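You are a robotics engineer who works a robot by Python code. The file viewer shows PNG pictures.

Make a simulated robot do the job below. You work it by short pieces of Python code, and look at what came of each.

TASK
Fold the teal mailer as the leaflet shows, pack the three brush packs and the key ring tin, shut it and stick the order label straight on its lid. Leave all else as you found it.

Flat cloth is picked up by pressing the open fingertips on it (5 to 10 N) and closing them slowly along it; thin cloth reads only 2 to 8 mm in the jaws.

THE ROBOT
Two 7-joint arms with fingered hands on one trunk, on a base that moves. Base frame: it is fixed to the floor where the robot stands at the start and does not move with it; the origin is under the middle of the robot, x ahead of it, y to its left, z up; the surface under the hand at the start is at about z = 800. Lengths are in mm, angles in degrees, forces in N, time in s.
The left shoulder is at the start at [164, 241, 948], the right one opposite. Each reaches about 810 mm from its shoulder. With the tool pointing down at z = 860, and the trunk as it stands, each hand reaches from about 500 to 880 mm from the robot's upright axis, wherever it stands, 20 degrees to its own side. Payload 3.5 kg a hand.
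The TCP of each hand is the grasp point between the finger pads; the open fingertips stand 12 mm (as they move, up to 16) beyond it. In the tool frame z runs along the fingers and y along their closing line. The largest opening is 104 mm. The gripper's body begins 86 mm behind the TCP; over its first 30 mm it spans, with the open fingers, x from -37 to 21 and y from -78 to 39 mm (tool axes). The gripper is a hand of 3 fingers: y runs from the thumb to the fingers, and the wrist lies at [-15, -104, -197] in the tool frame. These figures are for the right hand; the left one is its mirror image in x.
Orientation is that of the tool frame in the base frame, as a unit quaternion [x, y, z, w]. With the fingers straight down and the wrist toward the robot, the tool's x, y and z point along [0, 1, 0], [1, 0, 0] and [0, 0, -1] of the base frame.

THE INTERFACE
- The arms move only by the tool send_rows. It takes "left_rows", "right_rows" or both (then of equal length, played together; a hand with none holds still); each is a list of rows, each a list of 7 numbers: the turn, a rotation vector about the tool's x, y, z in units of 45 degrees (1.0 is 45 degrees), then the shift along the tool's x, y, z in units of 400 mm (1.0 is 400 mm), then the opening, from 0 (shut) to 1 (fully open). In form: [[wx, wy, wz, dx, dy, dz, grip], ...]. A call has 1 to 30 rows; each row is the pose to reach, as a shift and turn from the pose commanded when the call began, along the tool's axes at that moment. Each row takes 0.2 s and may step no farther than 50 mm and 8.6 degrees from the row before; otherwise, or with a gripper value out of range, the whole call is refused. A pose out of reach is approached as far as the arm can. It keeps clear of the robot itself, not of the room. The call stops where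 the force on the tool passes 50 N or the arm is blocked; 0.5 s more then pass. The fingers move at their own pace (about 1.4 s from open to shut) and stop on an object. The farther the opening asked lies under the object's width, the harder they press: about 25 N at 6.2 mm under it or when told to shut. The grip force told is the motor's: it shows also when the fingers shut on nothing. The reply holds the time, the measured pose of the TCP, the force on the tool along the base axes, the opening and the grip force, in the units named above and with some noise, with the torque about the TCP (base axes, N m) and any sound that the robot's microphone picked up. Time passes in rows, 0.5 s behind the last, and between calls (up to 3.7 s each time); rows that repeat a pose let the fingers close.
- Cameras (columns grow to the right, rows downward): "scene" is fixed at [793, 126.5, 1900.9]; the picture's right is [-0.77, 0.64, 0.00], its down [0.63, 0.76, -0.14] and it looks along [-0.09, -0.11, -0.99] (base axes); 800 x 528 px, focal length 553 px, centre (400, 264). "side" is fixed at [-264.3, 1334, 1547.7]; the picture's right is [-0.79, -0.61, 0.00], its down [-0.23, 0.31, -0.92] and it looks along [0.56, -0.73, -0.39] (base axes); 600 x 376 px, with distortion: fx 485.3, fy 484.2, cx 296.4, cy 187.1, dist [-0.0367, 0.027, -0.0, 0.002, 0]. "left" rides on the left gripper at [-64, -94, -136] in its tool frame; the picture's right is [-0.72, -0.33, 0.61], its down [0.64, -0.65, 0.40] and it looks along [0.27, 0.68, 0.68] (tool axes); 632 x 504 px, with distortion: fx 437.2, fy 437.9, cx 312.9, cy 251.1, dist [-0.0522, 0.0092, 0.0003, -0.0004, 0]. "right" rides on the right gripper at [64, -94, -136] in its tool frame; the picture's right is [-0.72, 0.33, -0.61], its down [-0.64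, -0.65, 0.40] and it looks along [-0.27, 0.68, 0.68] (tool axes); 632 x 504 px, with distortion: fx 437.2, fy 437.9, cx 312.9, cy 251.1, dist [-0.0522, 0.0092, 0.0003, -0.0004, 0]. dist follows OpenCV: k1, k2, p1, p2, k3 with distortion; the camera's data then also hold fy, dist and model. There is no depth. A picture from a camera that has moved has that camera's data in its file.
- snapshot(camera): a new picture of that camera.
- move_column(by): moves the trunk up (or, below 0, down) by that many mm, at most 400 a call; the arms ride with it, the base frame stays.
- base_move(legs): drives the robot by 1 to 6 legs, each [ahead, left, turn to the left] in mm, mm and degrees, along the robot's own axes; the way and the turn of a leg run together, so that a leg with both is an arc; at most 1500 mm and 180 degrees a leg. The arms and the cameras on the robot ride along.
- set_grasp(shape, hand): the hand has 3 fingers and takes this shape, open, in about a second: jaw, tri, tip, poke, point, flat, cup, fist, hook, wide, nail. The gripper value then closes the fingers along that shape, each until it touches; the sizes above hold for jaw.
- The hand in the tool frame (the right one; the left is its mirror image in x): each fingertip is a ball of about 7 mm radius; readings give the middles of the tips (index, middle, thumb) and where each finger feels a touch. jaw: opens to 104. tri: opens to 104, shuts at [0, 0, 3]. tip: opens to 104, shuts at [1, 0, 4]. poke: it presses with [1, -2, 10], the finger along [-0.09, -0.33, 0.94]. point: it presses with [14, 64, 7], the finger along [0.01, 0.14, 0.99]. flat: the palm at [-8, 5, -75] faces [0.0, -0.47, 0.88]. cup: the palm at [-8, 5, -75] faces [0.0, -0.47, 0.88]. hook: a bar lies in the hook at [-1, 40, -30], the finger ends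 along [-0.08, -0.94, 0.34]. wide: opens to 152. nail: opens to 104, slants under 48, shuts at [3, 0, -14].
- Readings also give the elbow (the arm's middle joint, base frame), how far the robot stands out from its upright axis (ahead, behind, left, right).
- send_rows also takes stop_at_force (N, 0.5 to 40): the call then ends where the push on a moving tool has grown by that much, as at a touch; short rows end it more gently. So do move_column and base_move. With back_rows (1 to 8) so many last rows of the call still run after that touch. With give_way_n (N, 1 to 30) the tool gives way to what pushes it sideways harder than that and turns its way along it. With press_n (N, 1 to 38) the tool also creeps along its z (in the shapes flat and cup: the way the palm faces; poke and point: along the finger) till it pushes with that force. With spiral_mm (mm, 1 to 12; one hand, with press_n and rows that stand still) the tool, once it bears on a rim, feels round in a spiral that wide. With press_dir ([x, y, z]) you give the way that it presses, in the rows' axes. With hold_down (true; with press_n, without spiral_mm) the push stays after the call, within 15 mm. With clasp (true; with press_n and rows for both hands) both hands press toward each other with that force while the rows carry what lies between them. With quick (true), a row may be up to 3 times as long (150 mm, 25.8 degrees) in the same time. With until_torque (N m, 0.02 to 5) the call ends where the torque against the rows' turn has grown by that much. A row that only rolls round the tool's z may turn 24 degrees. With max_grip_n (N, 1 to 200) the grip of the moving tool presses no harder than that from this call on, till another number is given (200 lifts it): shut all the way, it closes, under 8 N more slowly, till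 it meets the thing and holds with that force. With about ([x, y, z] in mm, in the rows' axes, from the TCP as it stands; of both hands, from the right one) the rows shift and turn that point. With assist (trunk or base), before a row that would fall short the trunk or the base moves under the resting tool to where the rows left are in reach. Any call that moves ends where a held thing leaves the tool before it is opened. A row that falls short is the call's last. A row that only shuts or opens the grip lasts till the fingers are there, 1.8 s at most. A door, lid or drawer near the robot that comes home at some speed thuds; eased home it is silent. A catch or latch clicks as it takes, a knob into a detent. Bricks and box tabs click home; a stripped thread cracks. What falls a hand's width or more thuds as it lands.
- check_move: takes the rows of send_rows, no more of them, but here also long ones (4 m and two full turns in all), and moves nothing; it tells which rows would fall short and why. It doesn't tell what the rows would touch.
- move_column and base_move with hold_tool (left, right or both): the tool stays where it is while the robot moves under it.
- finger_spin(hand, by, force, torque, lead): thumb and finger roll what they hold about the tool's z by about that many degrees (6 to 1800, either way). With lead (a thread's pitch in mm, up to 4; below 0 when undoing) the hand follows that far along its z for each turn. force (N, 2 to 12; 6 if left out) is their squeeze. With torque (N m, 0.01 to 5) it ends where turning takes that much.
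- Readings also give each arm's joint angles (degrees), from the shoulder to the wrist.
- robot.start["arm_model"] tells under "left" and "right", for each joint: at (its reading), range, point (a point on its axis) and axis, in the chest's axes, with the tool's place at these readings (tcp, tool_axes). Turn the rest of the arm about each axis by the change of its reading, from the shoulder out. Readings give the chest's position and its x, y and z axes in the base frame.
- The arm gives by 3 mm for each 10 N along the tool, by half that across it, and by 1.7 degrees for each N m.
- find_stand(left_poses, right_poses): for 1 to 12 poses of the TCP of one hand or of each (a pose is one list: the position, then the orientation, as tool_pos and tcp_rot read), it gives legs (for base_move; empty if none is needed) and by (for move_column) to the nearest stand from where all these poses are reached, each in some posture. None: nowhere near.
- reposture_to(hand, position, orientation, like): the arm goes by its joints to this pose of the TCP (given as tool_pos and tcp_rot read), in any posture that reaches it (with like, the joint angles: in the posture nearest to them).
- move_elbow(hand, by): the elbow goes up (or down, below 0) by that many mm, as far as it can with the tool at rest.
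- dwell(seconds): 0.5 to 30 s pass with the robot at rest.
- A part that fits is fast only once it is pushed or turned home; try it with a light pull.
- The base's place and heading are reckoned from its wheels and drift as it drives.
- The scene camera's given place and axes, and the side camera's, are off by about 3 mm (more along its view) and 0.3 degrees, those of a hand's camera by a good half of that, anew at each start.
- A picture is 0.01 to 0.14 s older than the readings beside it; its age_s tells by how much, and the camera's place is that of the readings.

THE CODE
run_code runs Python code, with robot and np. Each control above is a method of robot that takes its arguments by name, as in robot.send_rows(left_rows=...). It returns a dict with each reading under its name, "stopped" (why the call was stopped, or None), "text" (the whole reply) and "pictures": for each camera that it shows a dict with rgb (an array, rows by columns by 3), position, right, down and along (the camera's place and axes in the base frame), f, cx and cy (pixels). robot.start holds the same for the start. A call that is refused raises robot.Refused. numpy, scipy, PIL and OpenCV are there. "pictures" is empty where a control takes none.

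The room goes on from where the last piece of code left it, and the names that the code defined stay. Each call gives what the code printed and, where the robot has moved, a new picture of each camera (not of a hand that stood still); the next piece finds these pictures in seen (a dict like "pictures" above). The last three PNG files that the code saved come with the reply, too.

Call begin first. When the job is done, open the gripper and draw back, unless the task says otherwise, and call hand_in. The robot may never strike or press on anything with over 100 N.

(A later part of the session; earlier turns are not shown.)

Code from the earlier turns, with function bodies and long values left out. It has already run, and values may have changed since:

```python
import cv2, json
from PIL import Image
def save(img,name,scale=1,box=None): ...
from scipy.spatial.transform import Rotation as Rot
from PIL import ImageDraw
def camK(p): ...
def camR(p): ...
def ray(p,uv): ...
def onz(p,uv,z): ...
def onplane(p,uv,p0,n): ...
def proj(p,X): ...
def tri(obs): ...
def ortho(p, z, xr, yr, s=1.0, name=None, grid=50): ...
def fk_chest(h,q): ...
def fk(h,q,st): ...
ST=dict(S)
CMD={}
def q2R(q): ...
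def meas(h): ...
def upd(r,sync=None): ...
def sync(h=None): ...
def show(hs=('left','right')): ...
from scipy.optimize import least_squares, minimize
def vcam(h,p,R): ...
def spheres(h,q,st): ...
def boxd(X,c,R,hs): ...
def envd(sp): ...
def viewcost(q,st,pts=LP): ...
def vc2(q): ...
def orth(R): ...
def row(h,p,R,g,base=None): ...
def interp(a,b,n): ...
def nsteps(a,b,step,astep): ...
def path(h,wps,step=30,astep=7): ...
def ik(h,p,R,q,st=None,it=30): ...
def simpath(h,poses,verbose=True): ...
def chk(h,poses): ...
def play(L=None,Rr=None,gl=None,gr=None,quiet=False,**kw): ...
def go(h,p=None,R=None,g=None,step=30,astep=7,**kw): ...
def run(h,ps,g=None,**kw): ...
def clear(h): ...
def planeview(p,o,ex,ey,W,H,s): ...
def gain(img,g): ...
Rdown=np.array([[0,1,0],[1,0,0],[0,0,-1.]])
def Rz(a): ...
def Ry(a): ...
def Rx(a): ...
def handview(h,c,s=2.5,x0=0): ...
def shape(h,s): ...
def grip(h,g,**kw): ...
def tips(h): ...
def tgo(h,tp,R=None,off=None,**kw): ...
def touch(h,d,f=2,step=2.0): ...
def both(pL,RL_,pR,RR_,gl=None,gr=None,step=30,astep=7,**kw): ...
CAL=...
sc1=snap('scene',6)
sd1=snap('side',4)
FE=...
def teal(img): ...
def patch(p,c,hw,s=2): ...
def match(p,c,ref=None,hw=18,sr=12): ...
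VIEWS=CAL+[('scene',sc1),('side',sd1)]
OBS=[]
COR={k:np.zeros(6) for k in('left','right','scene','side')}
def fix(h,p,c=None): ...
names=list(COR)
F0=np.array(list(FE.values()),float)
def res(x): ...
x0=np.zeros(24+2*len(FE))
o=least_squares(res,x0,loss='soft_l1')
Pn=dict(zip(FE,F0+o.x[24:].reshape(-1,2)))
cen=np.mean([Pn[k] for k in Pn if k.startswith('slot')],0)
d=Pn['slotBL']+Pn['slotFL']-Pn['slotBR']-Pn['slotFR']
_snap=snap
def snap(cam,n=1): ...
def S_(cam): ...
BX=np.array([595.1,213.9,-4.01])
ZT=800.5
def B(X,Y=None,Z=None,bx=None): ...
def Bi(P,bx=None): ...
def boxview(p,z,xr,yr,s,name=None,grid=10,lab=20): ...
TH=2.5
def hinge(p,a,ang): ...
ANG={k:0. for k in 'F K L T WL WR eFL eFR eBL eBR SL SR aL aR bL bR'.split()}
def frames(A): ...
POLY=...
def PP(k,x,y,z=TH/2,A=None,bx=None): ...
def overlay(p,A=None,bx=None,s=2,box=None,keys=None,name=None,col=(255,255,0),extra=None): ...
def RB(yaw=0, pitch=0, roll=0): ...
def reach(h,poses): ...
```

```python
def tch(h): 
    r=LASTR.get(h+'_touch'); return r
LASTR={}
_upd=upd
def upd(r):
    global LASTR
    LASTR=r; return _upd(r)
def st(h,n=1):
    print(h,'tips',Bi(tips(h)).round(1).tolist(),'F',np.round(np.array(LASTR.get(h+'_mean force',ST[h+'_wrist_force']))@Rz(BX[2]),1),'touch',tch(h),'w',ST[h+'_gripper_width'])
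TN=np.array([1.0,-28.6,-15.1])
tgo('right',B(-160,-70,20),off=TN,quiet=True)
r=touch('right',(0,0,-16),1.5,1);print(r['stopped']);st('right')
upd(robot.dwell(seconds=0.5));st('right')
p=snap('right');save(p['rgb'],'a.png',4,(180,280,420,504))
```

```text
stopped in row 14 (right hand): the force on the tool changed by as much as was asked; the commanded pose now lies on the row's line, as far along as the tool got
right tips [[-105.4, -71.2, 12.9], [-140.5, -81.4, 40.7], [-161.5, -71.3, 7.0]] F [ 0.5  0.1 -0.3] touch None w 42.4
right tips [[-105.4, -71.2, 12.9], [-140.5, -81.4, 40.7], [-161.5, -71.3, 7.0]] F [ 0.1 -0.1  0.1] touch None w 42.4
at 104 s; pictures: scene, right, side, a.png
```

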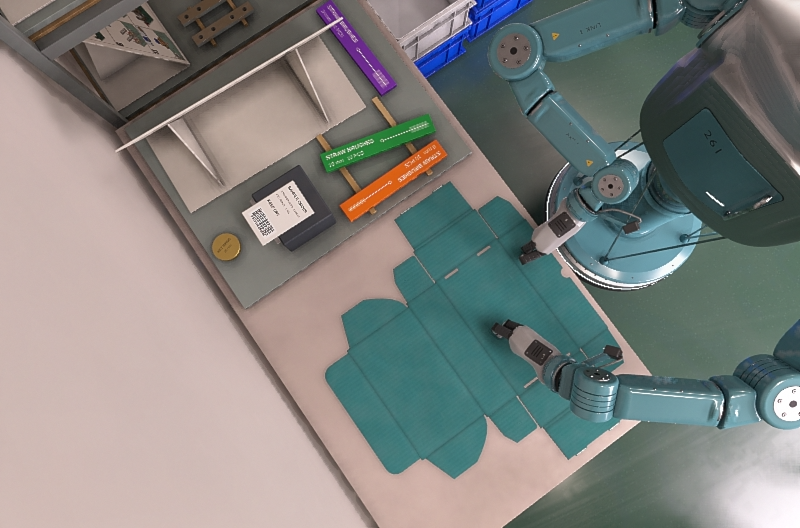

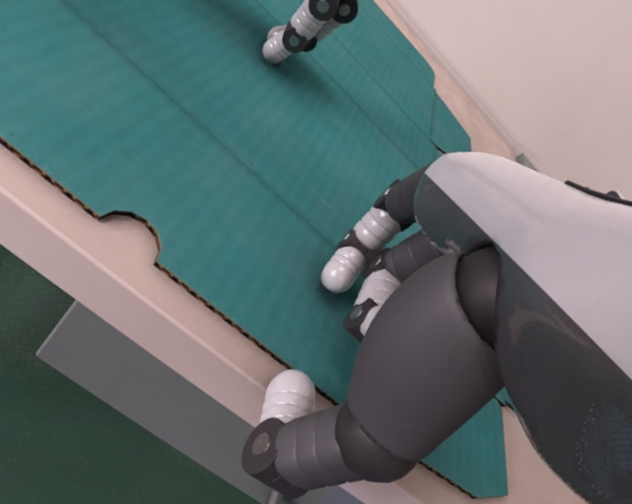

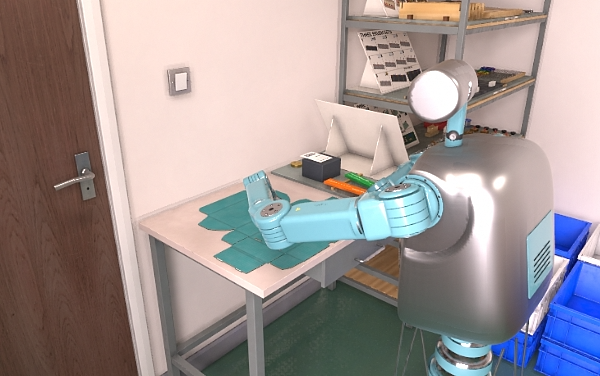

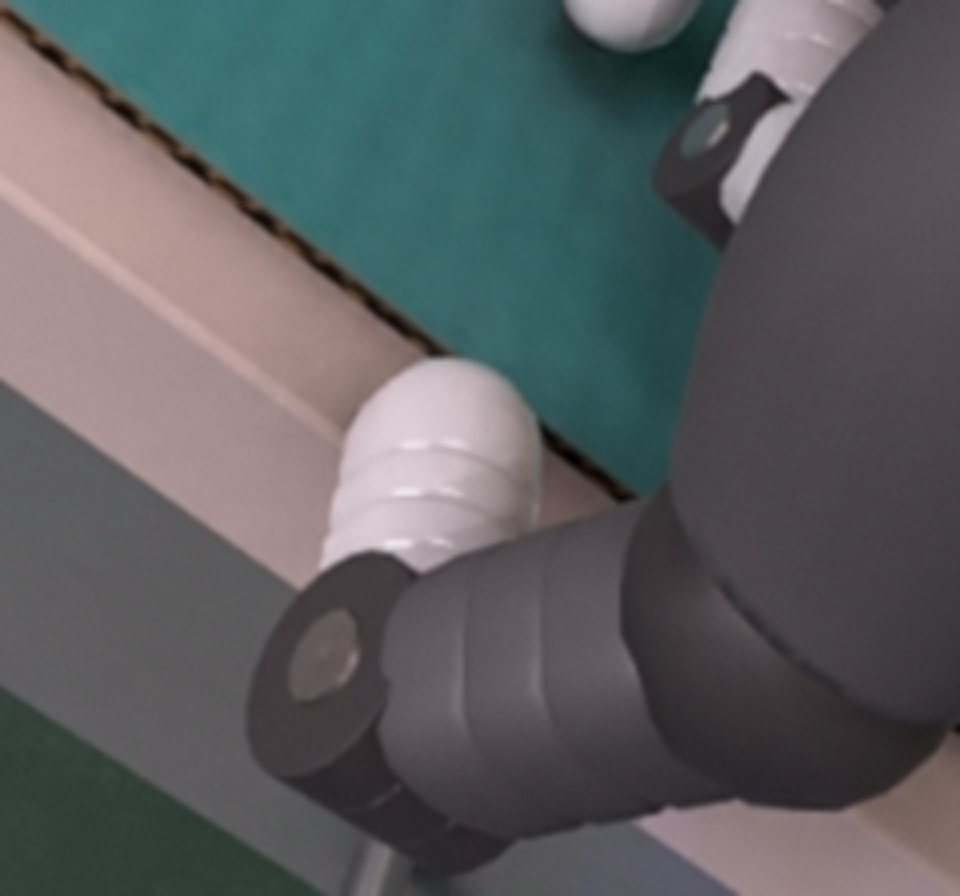

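```python
def bd(v): return Rz(BX[2])@np.array(v,float)
def pdir(h,v=(0,0,-1)): return (CMD[h][1].T@bd(v)).tolist()
def rel(h,d,**kw):
    kw.setdefault('quiet',True); return go(h,CMD[h][0]+bd(d),**kw)
def still(h,n=3,**kw):
    kw.setdefault('quiet',True); return run(h,[CMD[h]]*n,**kw)
rel('right',(0,0,-0.7));still('right');st('right')
for i in range(5):
    rel('right',(2,0,0),step=1);still('right',3);st('right')
    if np.linalg.norm(LASTR['right_mean force'])>5: break
p=snap('right');save(p['rgb'],'a.png',4,(180,280,420,504))
```

```text
right tips [[-105.1, -71.2, 12.9], [-140.1, -81.4, 40.7], [-161.5, -70.0, 6.6]] F [-0.8 -0.1  2.4] touch [None, None, [-0.6, -30.2, -7.6]] w 41.9
right tips [[-104.0, -70.0, 12.8], [-139.0, -80.1, 40.7], [-160.8, -70.1, 6.5]] F [-1.2  0.7  3.2] touch [None, None, [-4.0, -31.4, -6.9]] w 41.9
right tips [[-102.1, -69.9, 13.3], [-137.1, -80.2, 41.2], [-158.9, -70.2, 7.0]] F [-1.  -0.6  1.9] touch [None, None, [-2.7, -30.6, -6.6]] w 41.9
right tips [[-99.3, -70.2, 12.7], [-134.3, -80.5, 40.6], [-156.1, -70.5, 6.4]] F [ 0.  -0.2  1.1] touch [None, None, [-3.0, -30.0, -7.1]] w 41.9
right tips [[-98.6, -69.8, 14.0], [-133.5, -80.1, 41.9], [-155.4, -70.1, 7.7]] F [-3.4 -0.   4.8] touch [None, None, [-2.5, -29.8, -6.4]] w 41.9
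at 112 s; pictures: scene, right, side, a.png
```

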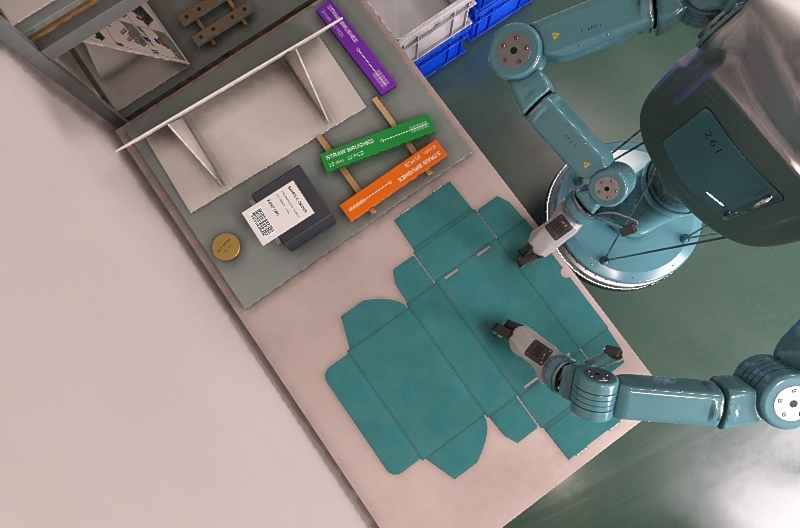

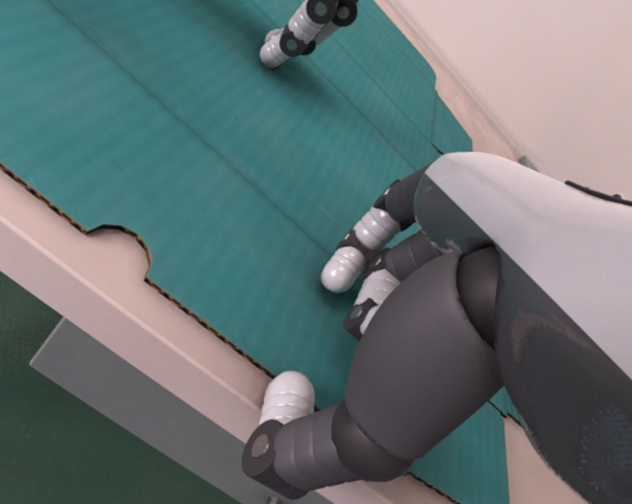

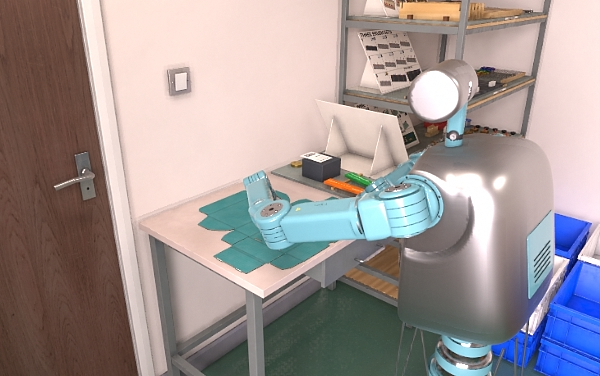

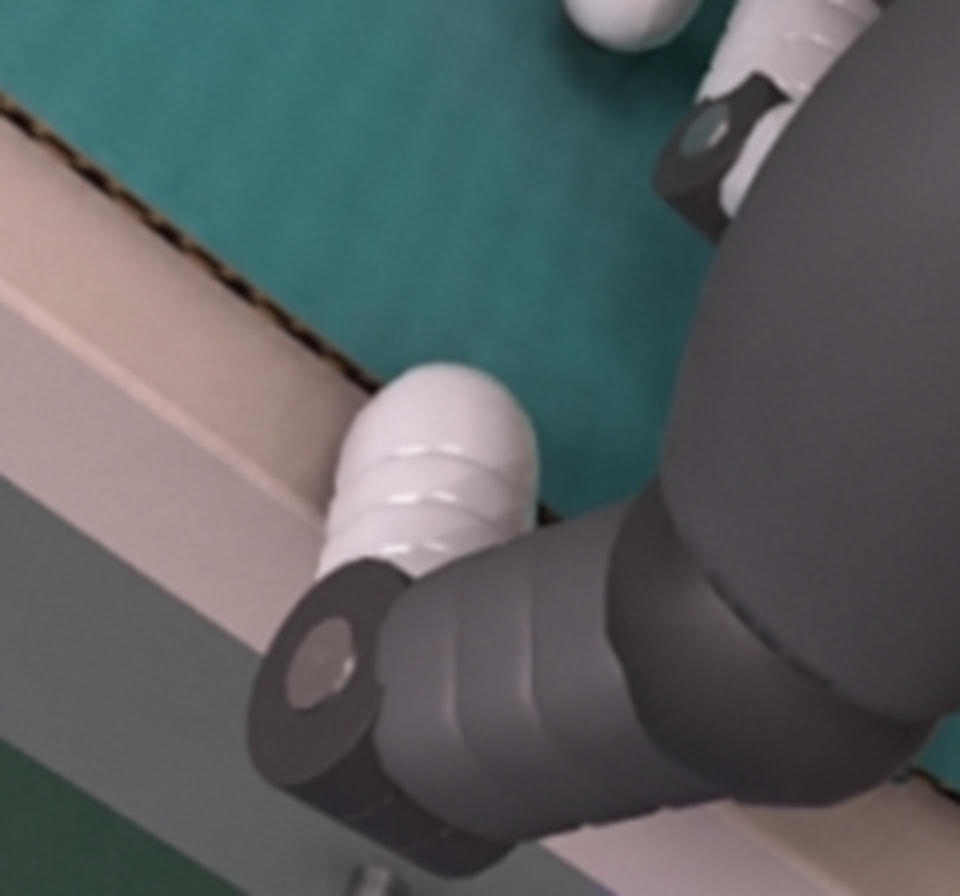

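```python
ps=interp(CMD['right'],(CMD['right'][0]+bd((1.0,0,12)),CMD['right'][1]),8)
r=run('right',ps,quiet=True);still('right');st('right')
p=snap('right');overlay(p,s=2,name='a.png');
```

```text
right tips [[-96.0, -70.1, 24.5], [-131.0, -80.3, 52.3], [-152.4, -69.0, 18.8]] F [-0.2  0.2  0.3] touch None w 42.5
at 114 s; pictures: scene, right, side, a.png
```

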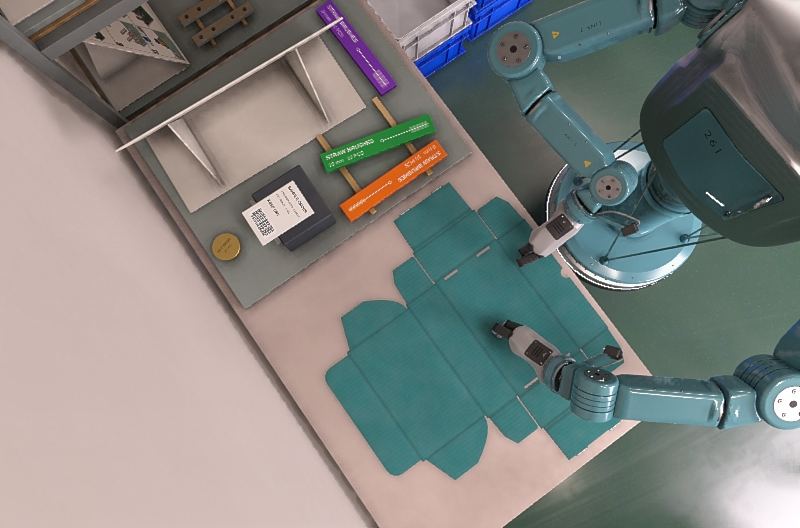

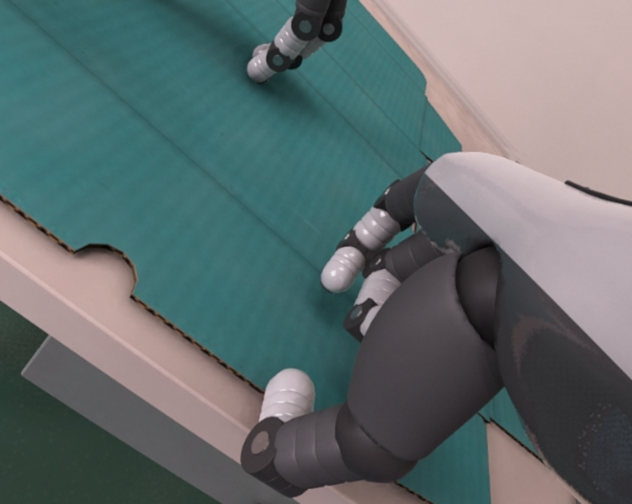

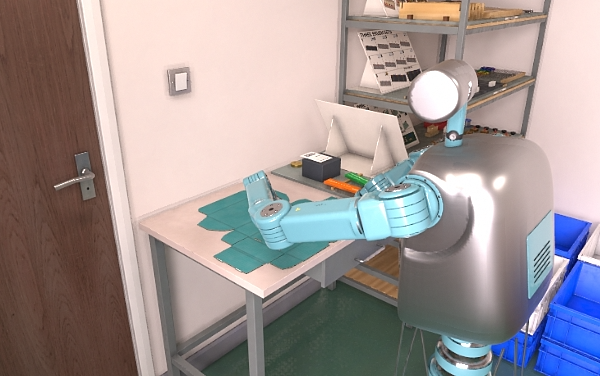

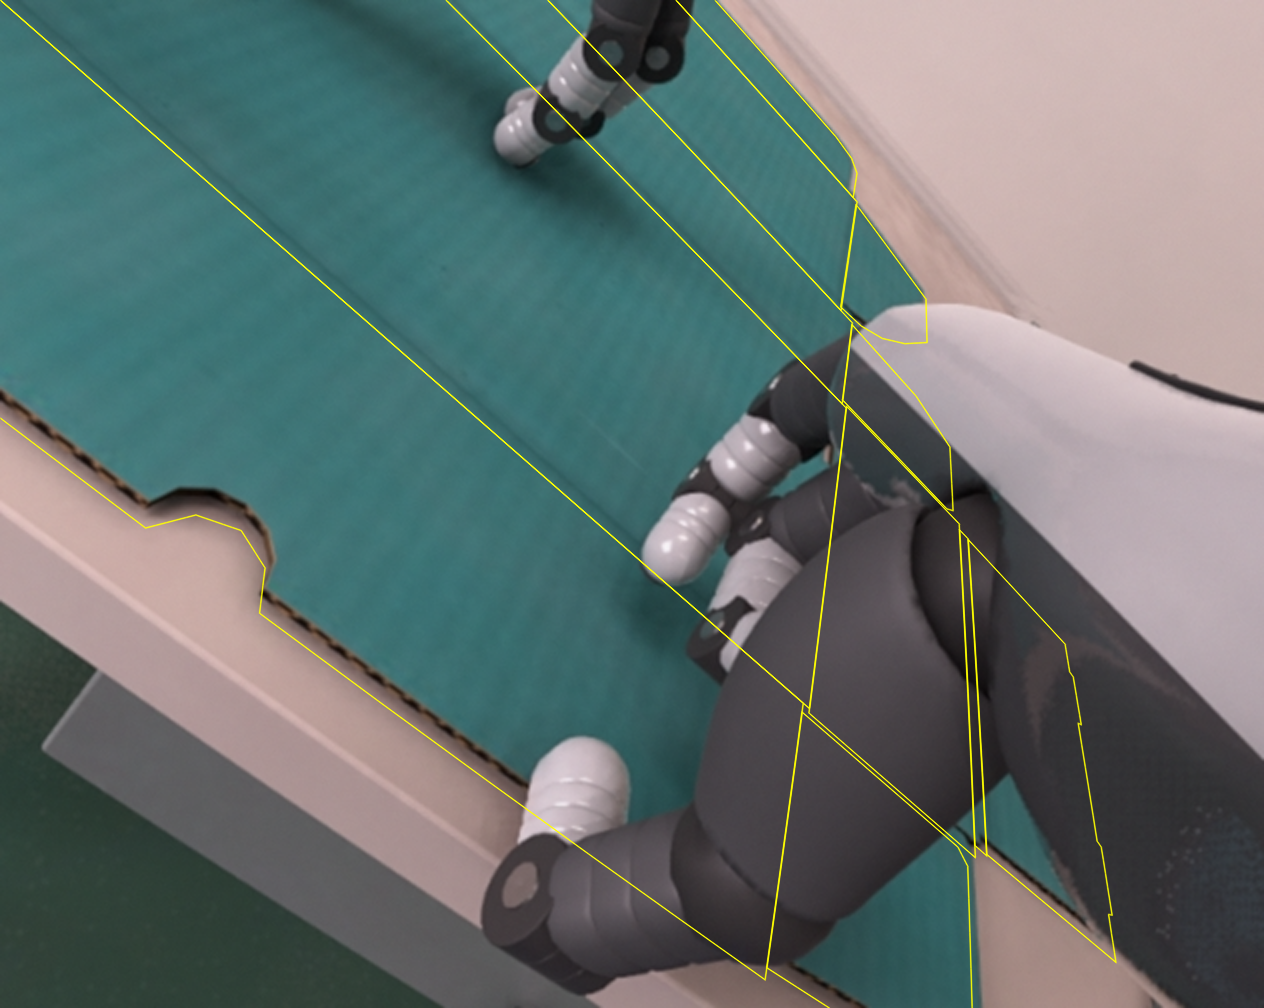

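```python
from scipy.ndimage import map_coordinates, gaussian_filter
def tealf(p):
    f=p['rgb'].astype(np.float32); return (f[...,1]-f[...,0])/(f[...,1]+f[...,0]+10)
OUT={'F':[1,6],'T':[0,3,6],'WL':[3,4,5],'WR':[3,4,5],'eBL':[2,3,4],'eBR':[2,3,4],'eFL':[2,3,4],'eFR':[2,3,4],'bL':[0,5,10],'bR':[0,5,10]}
def fitedges(ps,edges=None,free=('x','y','yaw'),A=None,bx=None,sr=5,it=3,verbose=True):
    # edges: {panel:[edge idx]} that are teal against non-teal
    edges=edges or OUT;A=dict(A or ANG);bx=np.array(BX if bx is None else bx,float)
    def setp(x):
        a=dict(A);b=bx.copy()
        for k,v in zip(free,x):
            if k in('x','y','yaw'): b[('x','y','yaw').index(k)]+=v
            else: a[k]+=v
        return a,b
    smp={}
    for k,es in edges.items():
        P=np.array(POLY[k],float);L=[]
        for e in es:
            a,b=P[e],P[(e+1)%len(P)];n=max(2,int(np.linalg.norm(b-a)/6));d=(b-a)/np.linalg.norm(b-a)
            for t in (np.arange(n)+.5)/n: L.append(np.r_[a+(b-a)*t,a+(b-a)*t+d])
        smp[k]=np.array(L)
    def pts(x,c):
        a,b=setp(x);T=frames(a)
        return np.vstack([B((np.c_[v[:,c:c+2],np.full(len(v),TH/2),np.ones(len(v))]@T[k].T)[:,:3],bx=b) for k,v in smp.items()])
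    x=np.zeros(len(free))
    for i in range(it):
        tg=[]
        for p in ps:
            u=proj(p,pts(x,0));d=proj(p,pts(x,2))-u;d/=np.linalg.norm(d,axis=1,keepdims=True)+1e-9;n=np.c_[-d[:,1],d[:,0]]
            s=np.arange(-sr-2,sr+2.01,0.25);G=u[:,None]+n[:,None]*s[None,:,None]
            f=p['rgb'].astype(np.float32)
            v=map_coordinates(gaussian_filter(f[...,0],0.6),[G[...,1],G[...,0]],order=1,cval=np.nan);tl=map_coordinates(tealf(p),[G[...,1],G[...,0]],order=1,cval=np.nan)
            g=np.abs(v[:,8:]-v[:,:-8]);g=np.nan_to_num(g)[:,4:-4];j=g.argmax(1);off=s[8:-8][j]
            ii=np.arange(len(j));ta,tb=tl[ii,j],tl[ii,j+16]
            ok=(g.max(1)>25)&(np.fmax(ta,tb)>0.12)&(np.fmin(ta,tb)<0.05)&np.isfinite(v).all(1)
            tg.append((ok,u+n*off[:,None],n))
        def rs(x):
            X=pts(x,0);return np.r_[np.concatenate([((proj(p,X)-t)*n).sum(1)[ok] for p,(ok,t,n) in zip(ps,tg)]),x*0.01]
        o=least_squares(rs,x,loss='cauchy',f_scale=1);x=o.x
    a,b=setp(x)
    if verbose: print('fit',dict(zip(free,np.round(x,1).tolist())),'bx',b.round(2).tolist(),'n',len(o.fun),'med',np.median(np.abs(o.fun)).round(2))
    return a,b
fitedges([fix('scene',sc1)])
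_,BX=fitedges([snap('scene',2)])
# probe the thumb nail on the free strip of table right of the front ear
rel('right',(0,0,25))
for pit in (7,3,0):
    tgo('right',B(-135,-250,30),RB(0,pit),off=TN,quiet=True);tgo('right',B(-135,-250,14),off=TN,quiet=True)
    touch('right',(0,0,-12),2.5,1);rel('right',(0,0,-0.5));still('right');print(pit);st('right');print(ST['right_fingertips'])
    rel('right',(0,0,15))
```

```text
fit {'x': -0.1, 'y': 0.3, 'yaw': -0.1} bx [594.96, 214.21, -4.07] n 282 med 0.25
fit {'x': 0.9, 'y': 0.9, 'yaw': 0.4} bx [596.02, 214.77, -3.66] n 256 med 0.49
7
right tips [[-78.6, -249.3, 13.0], [-113.5, -259.7, 40.9], [-134.6, -249.2, 6.7]] F [0.2 0.2 0.7] touch [None, None, [-2.8, -32.4, -7.2]] w 42.1
[[1.0, 27.8, -14.1], [-9.1, -3.6, -46.0], [1.4, -28.6, -14.5]]
3
right tips [[-78.7, -249.2, 8.1], [-111.7, -259.1, 38.4], [-134.3, -248.9, 6.5]] F [ 0.1 -0.1  0.4] touch None w 41.9
[[1.0, 27.8, -14.1], [-9.1, -3.6, -46.0], [1.0, -27.9, -15.4]]
0
right tips [[-77.8, -250.9, 7.9], [-109.3, -261.1, 39.7], [-134.8, -250.4, 9.4]] F [-0.  -0.1  1.9] touch [[1.7, 31.1, -7.3], None, None] w 41.3
[[1.0, 27.8, -14.1], [-9.1, -3.6, -46.0], [1.6, -29.2, -15.8]]
at 132 s; pictures: scene, right, side
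```

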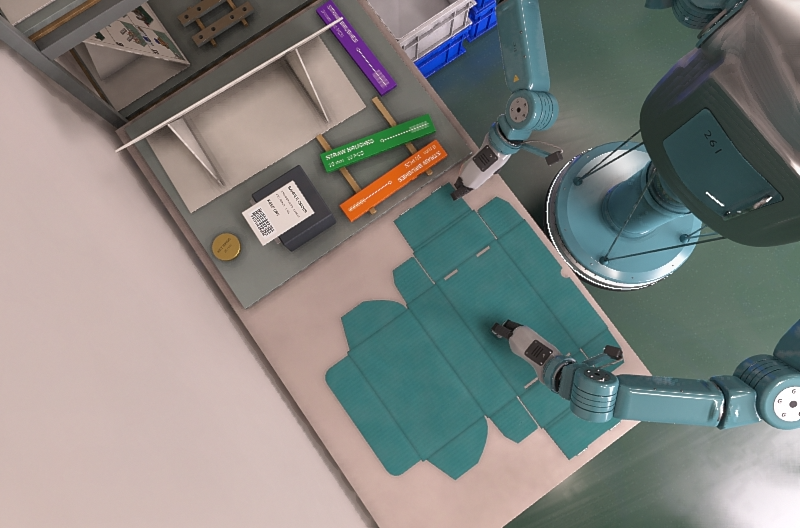

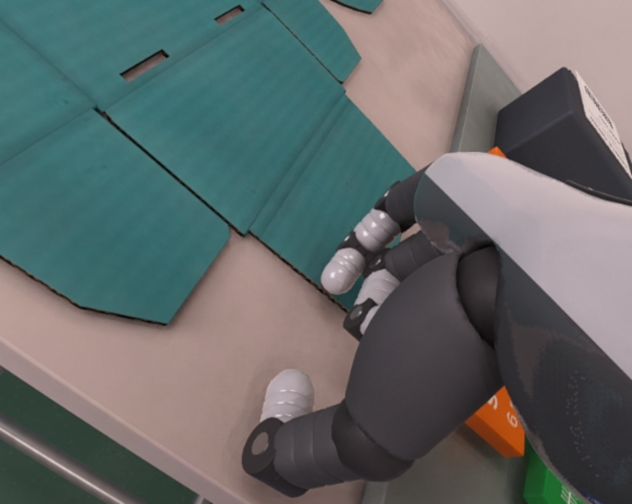

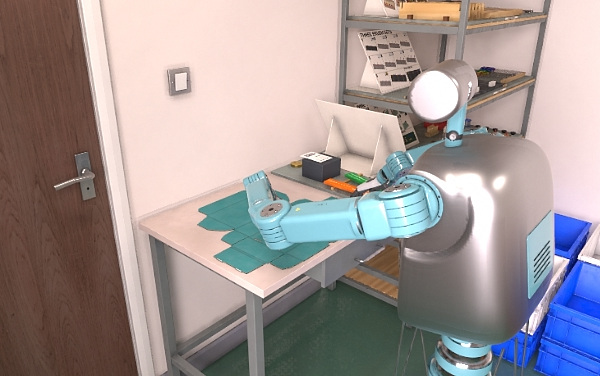

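```python
r=run('left',[CMD['left']]*5,press_n=20,hold_down=True,quiet=True);st('left')
tgo('right',B(-159,-60,25),RB(0,4),off=TN,quiet=True);tgo('right',B(-159,-60,11),off=TN,quiet=True)
touch('right',(0,0,-8),2.5,1);st('right')
ps=interp(CMD['right'],(CMD['right'][0]+bd((6,0,0)),CMD['right'][1]),8)
run('right',ps,press_n=3,press_dir=pdir('right'),quiet=True);st('right')
p1=snap('right')
ps=[CMD['right']]*3+interp(CMD['right'],(CMD['right'][0]+bd((0,0,14)),CMD['right'][1]),14)
run('right',ps,press_n=6,press_dir=pdir('right',(1,0,0)),quiet=True);st('right')
p=snap('right');save(np.hstack([overlay(p1,s=1.2),overlay(p,s=1.2)]),'a.png')
```

```text
left tips [[19.5, 14.9, 9.6], [35.5, 18.4, 10.9], [3.7, 97.6, 10.4]] F [-0.  -1.  17.2] touch [[-9.2, 45.2, 12.1], [9.0, 42.2, 11.0], [-3.4, -47.8, 10.9]] w 72.2
right tips [[-103.9, -58.7, 9.8], [-137.3, -69.0, 39.6], [-160.8, -58.4, 7.7]] F [-0.4  0.6  1.2] touch [[5.8, 23.7, -5.8], None, None] w 41.9
right tips [[-97.4, -58.9, 11.3], [-130.9, -69.2, 41.1], [-154.5, -59.3, 7.0]] F [-1.2  1.2  2.6] touch [[4.8, 25.1, -6.2], None, [-1.0, -30.0, -6.9]] w 42.0
right tips [[-89.7, -59.0, 23.6], [-123.1, -69.3, 53.4], [-146.4, -59.6, 20.5]] F [ 0.4  0.3 -0.1] touch None w 42.0
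at 143 s; pictures: scene, right, side, a.png
```

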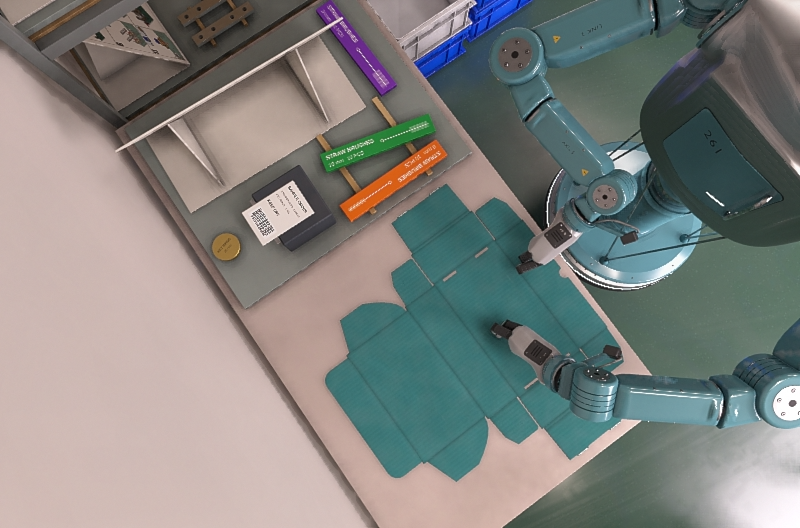

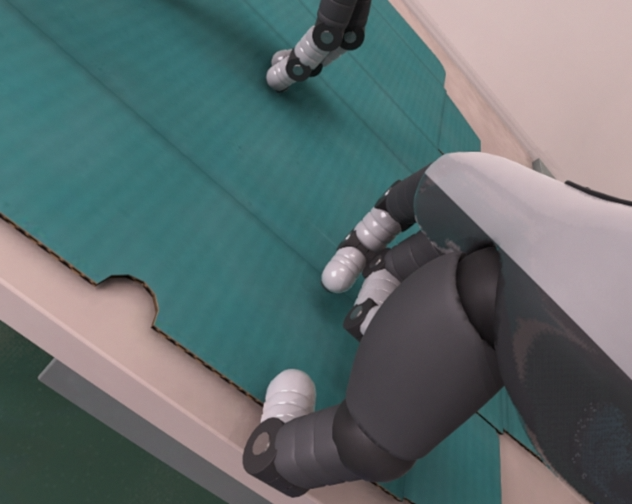

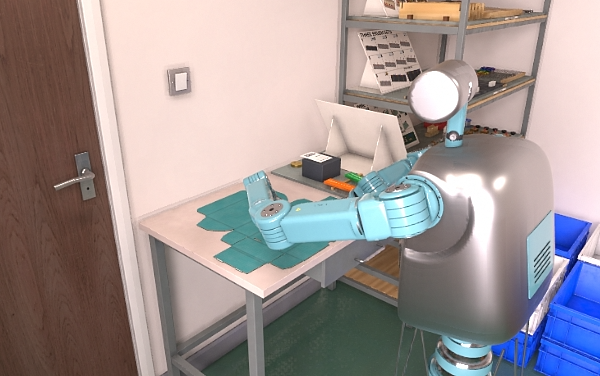

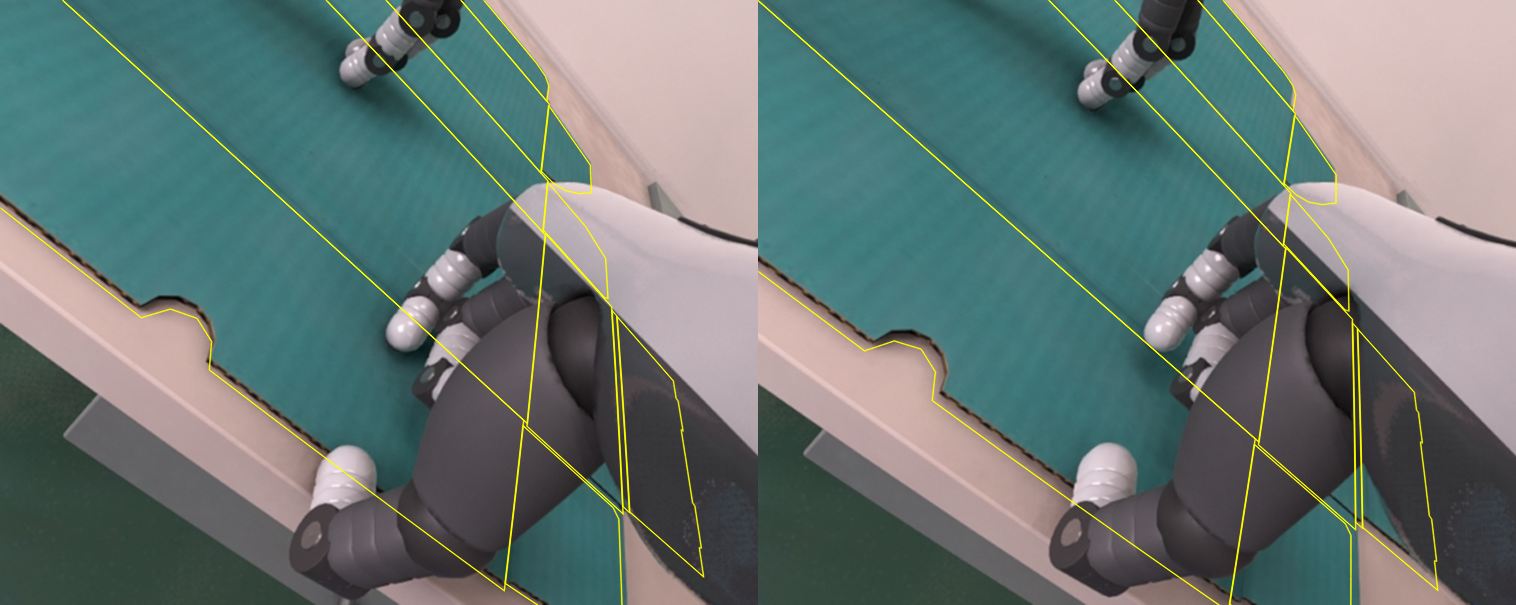

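```python
rel('left',(0,0,25));rel('right',(0,0,40))
shape('right','jaw')
p=snap('scene',2)
_,BX=fitedges([p],sr=7,it=5)
sc=fix('scene',sc1)
# table edges
def edgeline(p,a,b,z):
    t=np.linspace(0,1,30)[:,None];u=np.array(a)*(1-t)+np.array(b)*t;d=np.array(b,float)-a;d/=np.linalg.norm(d);n=np.array([-d[1],d[0]])
    s=np.arange(-6,6.01,.25);G=u[:,None]+n*s[None,:,None];v=map_coordinates(p['rgb'][...,0].astype(float),[G[...,1],G[...,0]],order=1)
    j=np.abs(v[:,4:]-v[:,:-4]).argmax(1);return onz(p,u+n*s[2:-2][j][:,None],z)
E1=edgeline(sc,(665,394),(600,312),ZT);E2=edgeline(sc,(663,403),(520,514),ZT)
k1=np.polyfit(E1[:,1],E1[:,0],1);k2=np.polyfit(E2[:,0],E2[:,1],1);print(np.round(k1,4).tolist(),np.round(k2,4).tolist(),np.degrees(np.arctan(k1[0])),np.degrees(np.arctan(k2[0])))
TC=np.linalg.solve([[1,-k1[0]],[-k2[0],1]],[k1[1],k2[1]]);print('corner',TC,Bi([*TC,ZT]))
both(B(-5,105,50),RB(-40),B(-5,-105,50),RB(40),gl=0.45,gr=0.45)
both(B(-5,105,19),None,B(-5,-105,19),None)
r=play([CMD['left']]*4,[CMD['right']]*4,press_n=6,quiet=True);st('left');st('right')
```

```text
off left 12.3 0.2
fit {'x': 2.3, 'y': 0.2, 'yaw': 0.7} bx [598.33, 215.0, -2.93] n 234 med 0.49
[0.0711, 416.9956] [-0.0715, 572.0292] 4.066743665161981 -4.089839988333894
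corner [455.4 539.5] [-159.4  316.7    0. ]
  off left 13.1 0.2
  off left 4.4 0.2
left tips [[14.5, 83.9, 9.9], [24.8, 96.6, 11.0], [-28.6, 127.9, 11.5]] F [0.2 0.9 7. ] touch [None, None, [-4.3, -34.2, 12.7]] w 46.9
right tips [[13.9, -80.6, 10.3], [25.3, -91.9, 10.0], [-30.1, -124.2, 10.4]] F [-0.1 -0.1  3.4] touch [None, None, [4.0, -35.1, 12.3]] w 47.0
at 151 s; pictures: scene, right, left, side
```

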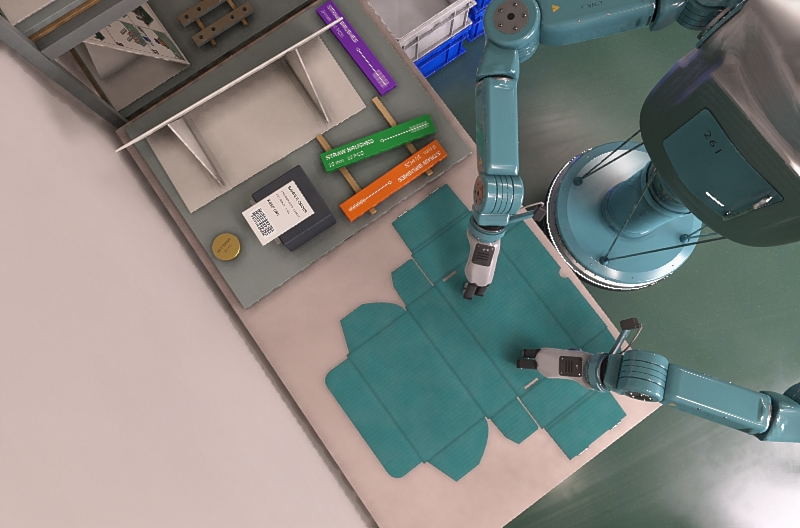

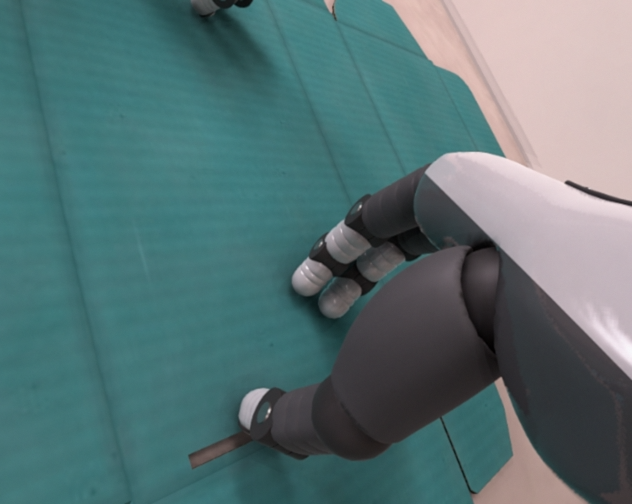

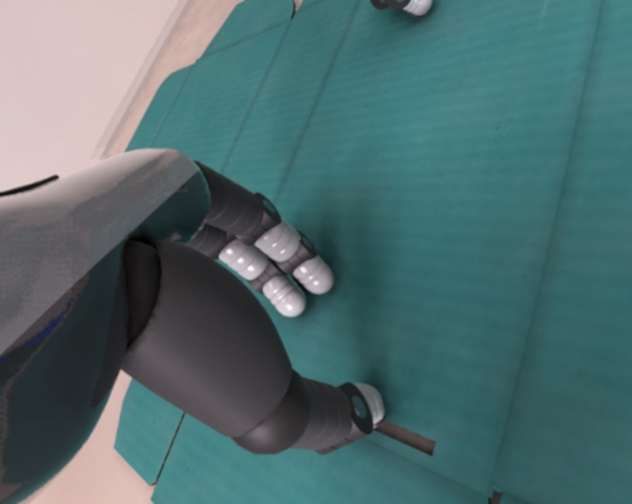

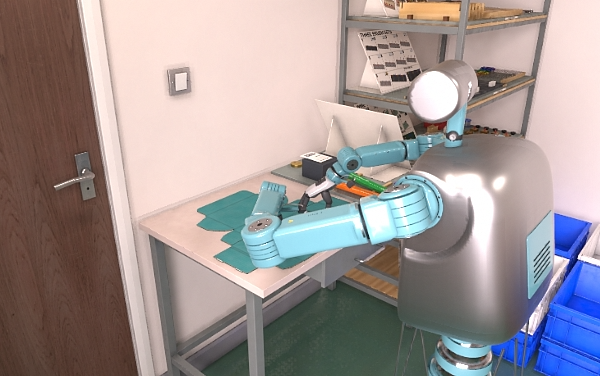

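```python
def sync(h=None):
    for hh in ([h] if h else ['left','right']):
        p,R=meas(hh);F=np.array(LASTR.get(hh+'_mean force',ST[hh+'_wrist_force']),float)
        if np.linalg.norm(F)>2: p=p-R@((R.T@F)*np.array([.15,.15,.3]))
        CMD[hh]=(p,R)
_play=play
def play(L=None,Rr=None,gl=None,gr=None,**kw):
    r=_play(L,Rr,gl,gr,**kw)
    for h,v in(('left',L),('right',Rr)):
        if v is not None and np.linalg.norm(ST[h+'_wrist_force'])<1.5 and r.get(h+'_touch') is None:
            if np.linalg.norm(meas(h)[0]-CMD[h][0])>2.2 or np.degrees(Rot.from_matrix(meas(h)[1].T@CMD[h][1]).magnitude())>1.0: sync(h)
    return r
both(CMD['left'][0]+[0,0,25],None,CMD['right'][0]+[0,0,25],None)
both(B(15,85,35),RB(-40),B(15,-85,35),RB(40),gl=1,gr=1,step=5)
both(B(15,85,18),None,B(15,-85,18),None)
r=play([CMD['left']]*5,[CMD['right']]*5,press_n=5,quiet=True);st('left');st('right')
def drag(d,dyaw=0,f=5,step=5):
    c=(CMD['left'][0]+CMD['right'][0])/2;n=int(max(np.linalg.norm(d)/step,abs(dyaw)/2))+1
    P={h:[(c+np.array([*d,0])*t+Rz(dyaw*t)@(CMD[h][0]-c),Rz(dyaw*t)@CMD[h][1]) for t in np.arange(1,n+1)/n] for h in CMD}
    assert n<=30
    return play(P['left'],P['right'],press_n=f,quiet=True)
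drag(Rz(-4.08)[:2,:2]@[-48,0],-1.1);st('left');st('right')
p=snap('scene',2)
BX=BX+np.array([-48,3,-1.1]);_,BX=fitedges([p],sr=7,it=5)
overlay(p,box=(300,130,720,500),s=2.2,name='a.png');
```

```text
left tips [[56.0, 44.1, 10.7], [68.2, 55.8, 11.0], [-28.8, 123.9, 11.4]] F [-0.1  0.8  2.4] touch [None, [8.7, 63.0, 11.1], None] w 102.9
right tips [[56.2, -44.5, 12.0], [68.8, -57.0, 10.5], [-28.7, -124.1, 10.8]] F [-0.4 -0.8  2.3] touch [None, [-9.6, 61.1, 11.3], None] w 97.7
left tips [[10.4, 44.0, 10.6], [22.4, 57.0, 9.3], [-73.2, 125.1, 10.9]] F [ 1.5 -0.5  5.4] touch [None, [9.6, 61.4, 11.7], None] w 103.9
right tips [[7.8, -43.2, 10.6], [20.2, -55.9, 9.1], [-78.4, -121.4, 9.0]] F [ 2.8 -0.2  5.7] touch [None, [-9.5, 61.2, 12.1], None] w 98.2
fit {'x': 42.7, 'y': -2.8, 'yaw': 1.1} bx [593.03, 215.22, -2.98] n 233 med 0.47
at 158 s; pictures: scene, right, left, side, a.png
```

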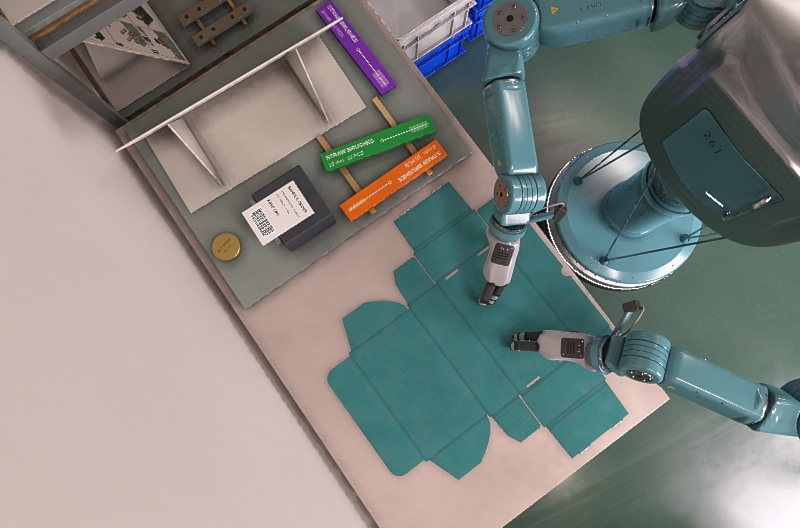

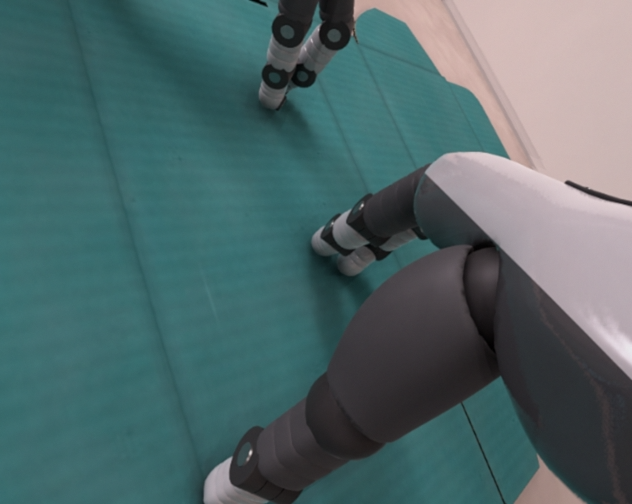

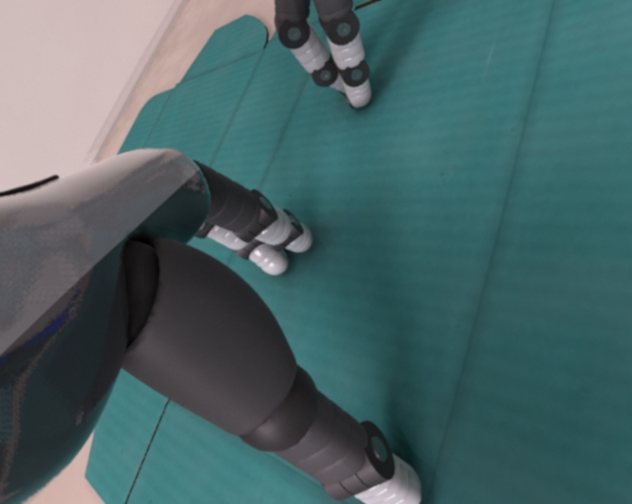

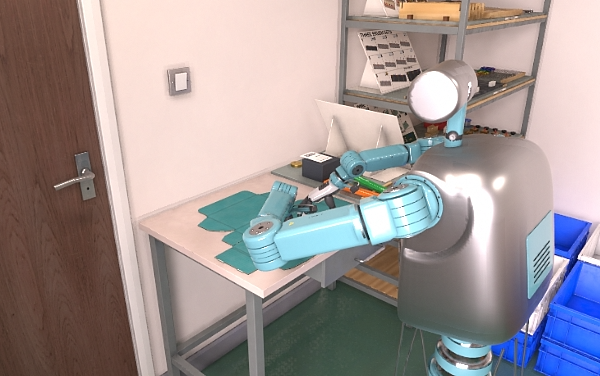

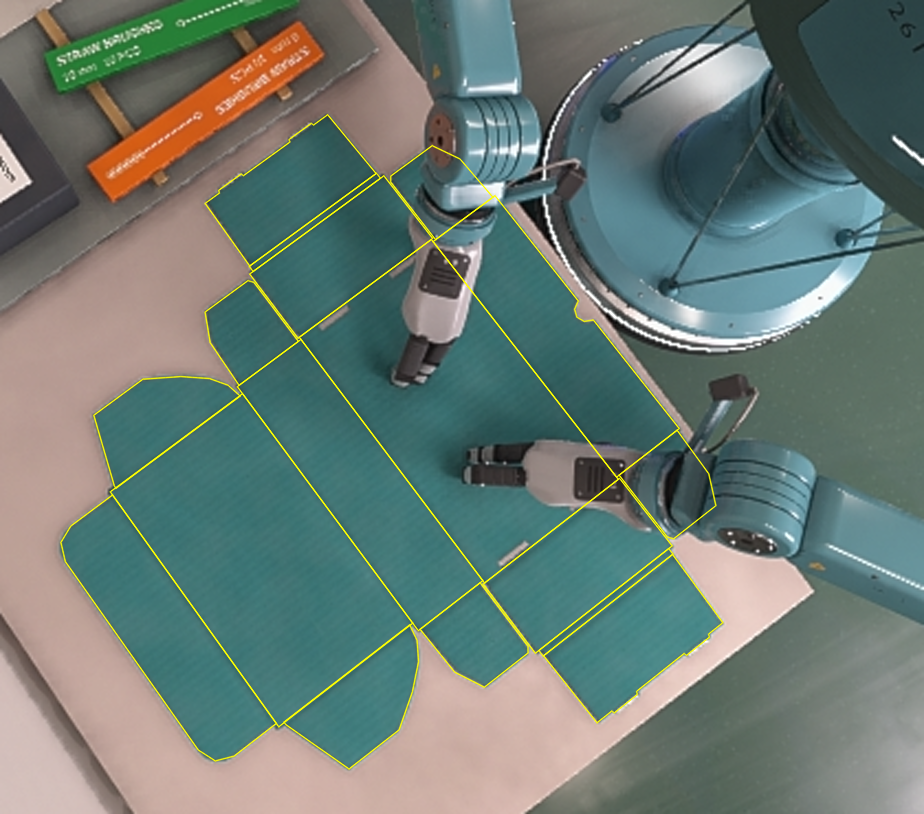

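```python
both(CMD['left'][0]+[0,0,40],None,CMD['right'][0]+[0,0,40],None)
both(B(-20,130,70),RB(-35,10),B(-20,-130,70),RB(35,10))
shape('left','flat');shape('right','flat')
def off(h,i): return np.array(ST[h+'_fingertips'][i],float)
def tp(h,P,R,i): return (np.array(P,float)-R@off(h,i),R)
def both2(a,b,**kw): return both(a[0],a[1],b[0],b[1],**kw)
RL_,RR_=RB(-35,12),RB(35,12)
both2(tp('left',B(50,70,30),RL_,1),tp('right',B(50,-70,30),RR_,1))
both2(tp('left',B(50,70,14),RL_,1),tp('right',B(50,-70,14),RR_,1))
r=play([CMD['left']]*5,[CMD['right']]*5,press_n=4,quiet=True);st('left');st('right')
drag(Rz(-4.08)[:2,:2]@[-45,0],-1.1,f=4);st('left');st('right')
p=snap('scene',2)
BX=BX+np.array([-42,3,-1.1]);_,BX=fitedges([p],sr=7,it=5)
overlay(p,box=(300,130,720,500),s=2.2,name='a.png');
```

```text
left tips [[26.6, 57.2, 10.0], [48.3, 69.5, 7.9], [-25.7, 59.8, 22.4]] F [0.1 0.1 0.6] touch [None, [10.5, 106.1, -15.3], None] w 0.0
right tips [[25.3, -60.0, 9.9], [48.2, -71.5, 8.7], [-26.0, -60.2, 22.5]] F [0.1 0.3 0.8] touch [None, [-11.7, 105.6, -15.2], None] w 96.0
left tips [[-17.1, 56.2, 10.8], [4.7, 68.9, 7.9], [-69.2, 59.7, 23.2]] F [0.7 0.2 3.5] touch [None, [11.4, 105.1, -14.0], None] w 0.0
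right tips [[-20.8, -60.6, 11.3], [0.5, -73.8, 9.0], [-72.2, -60.2, 23.9]] F [1.1 0.5 2. ] touch [None, [-11.7, 105.1, -14.5], None] w 0.2
fit {'x': 31.0, 'y': -2.4, 'yaw': 1.1} bx [582.01, 215.79, -3.0] n 232 med 0.49
at 170 s; pictures: scene, right, left, side, a.png
```

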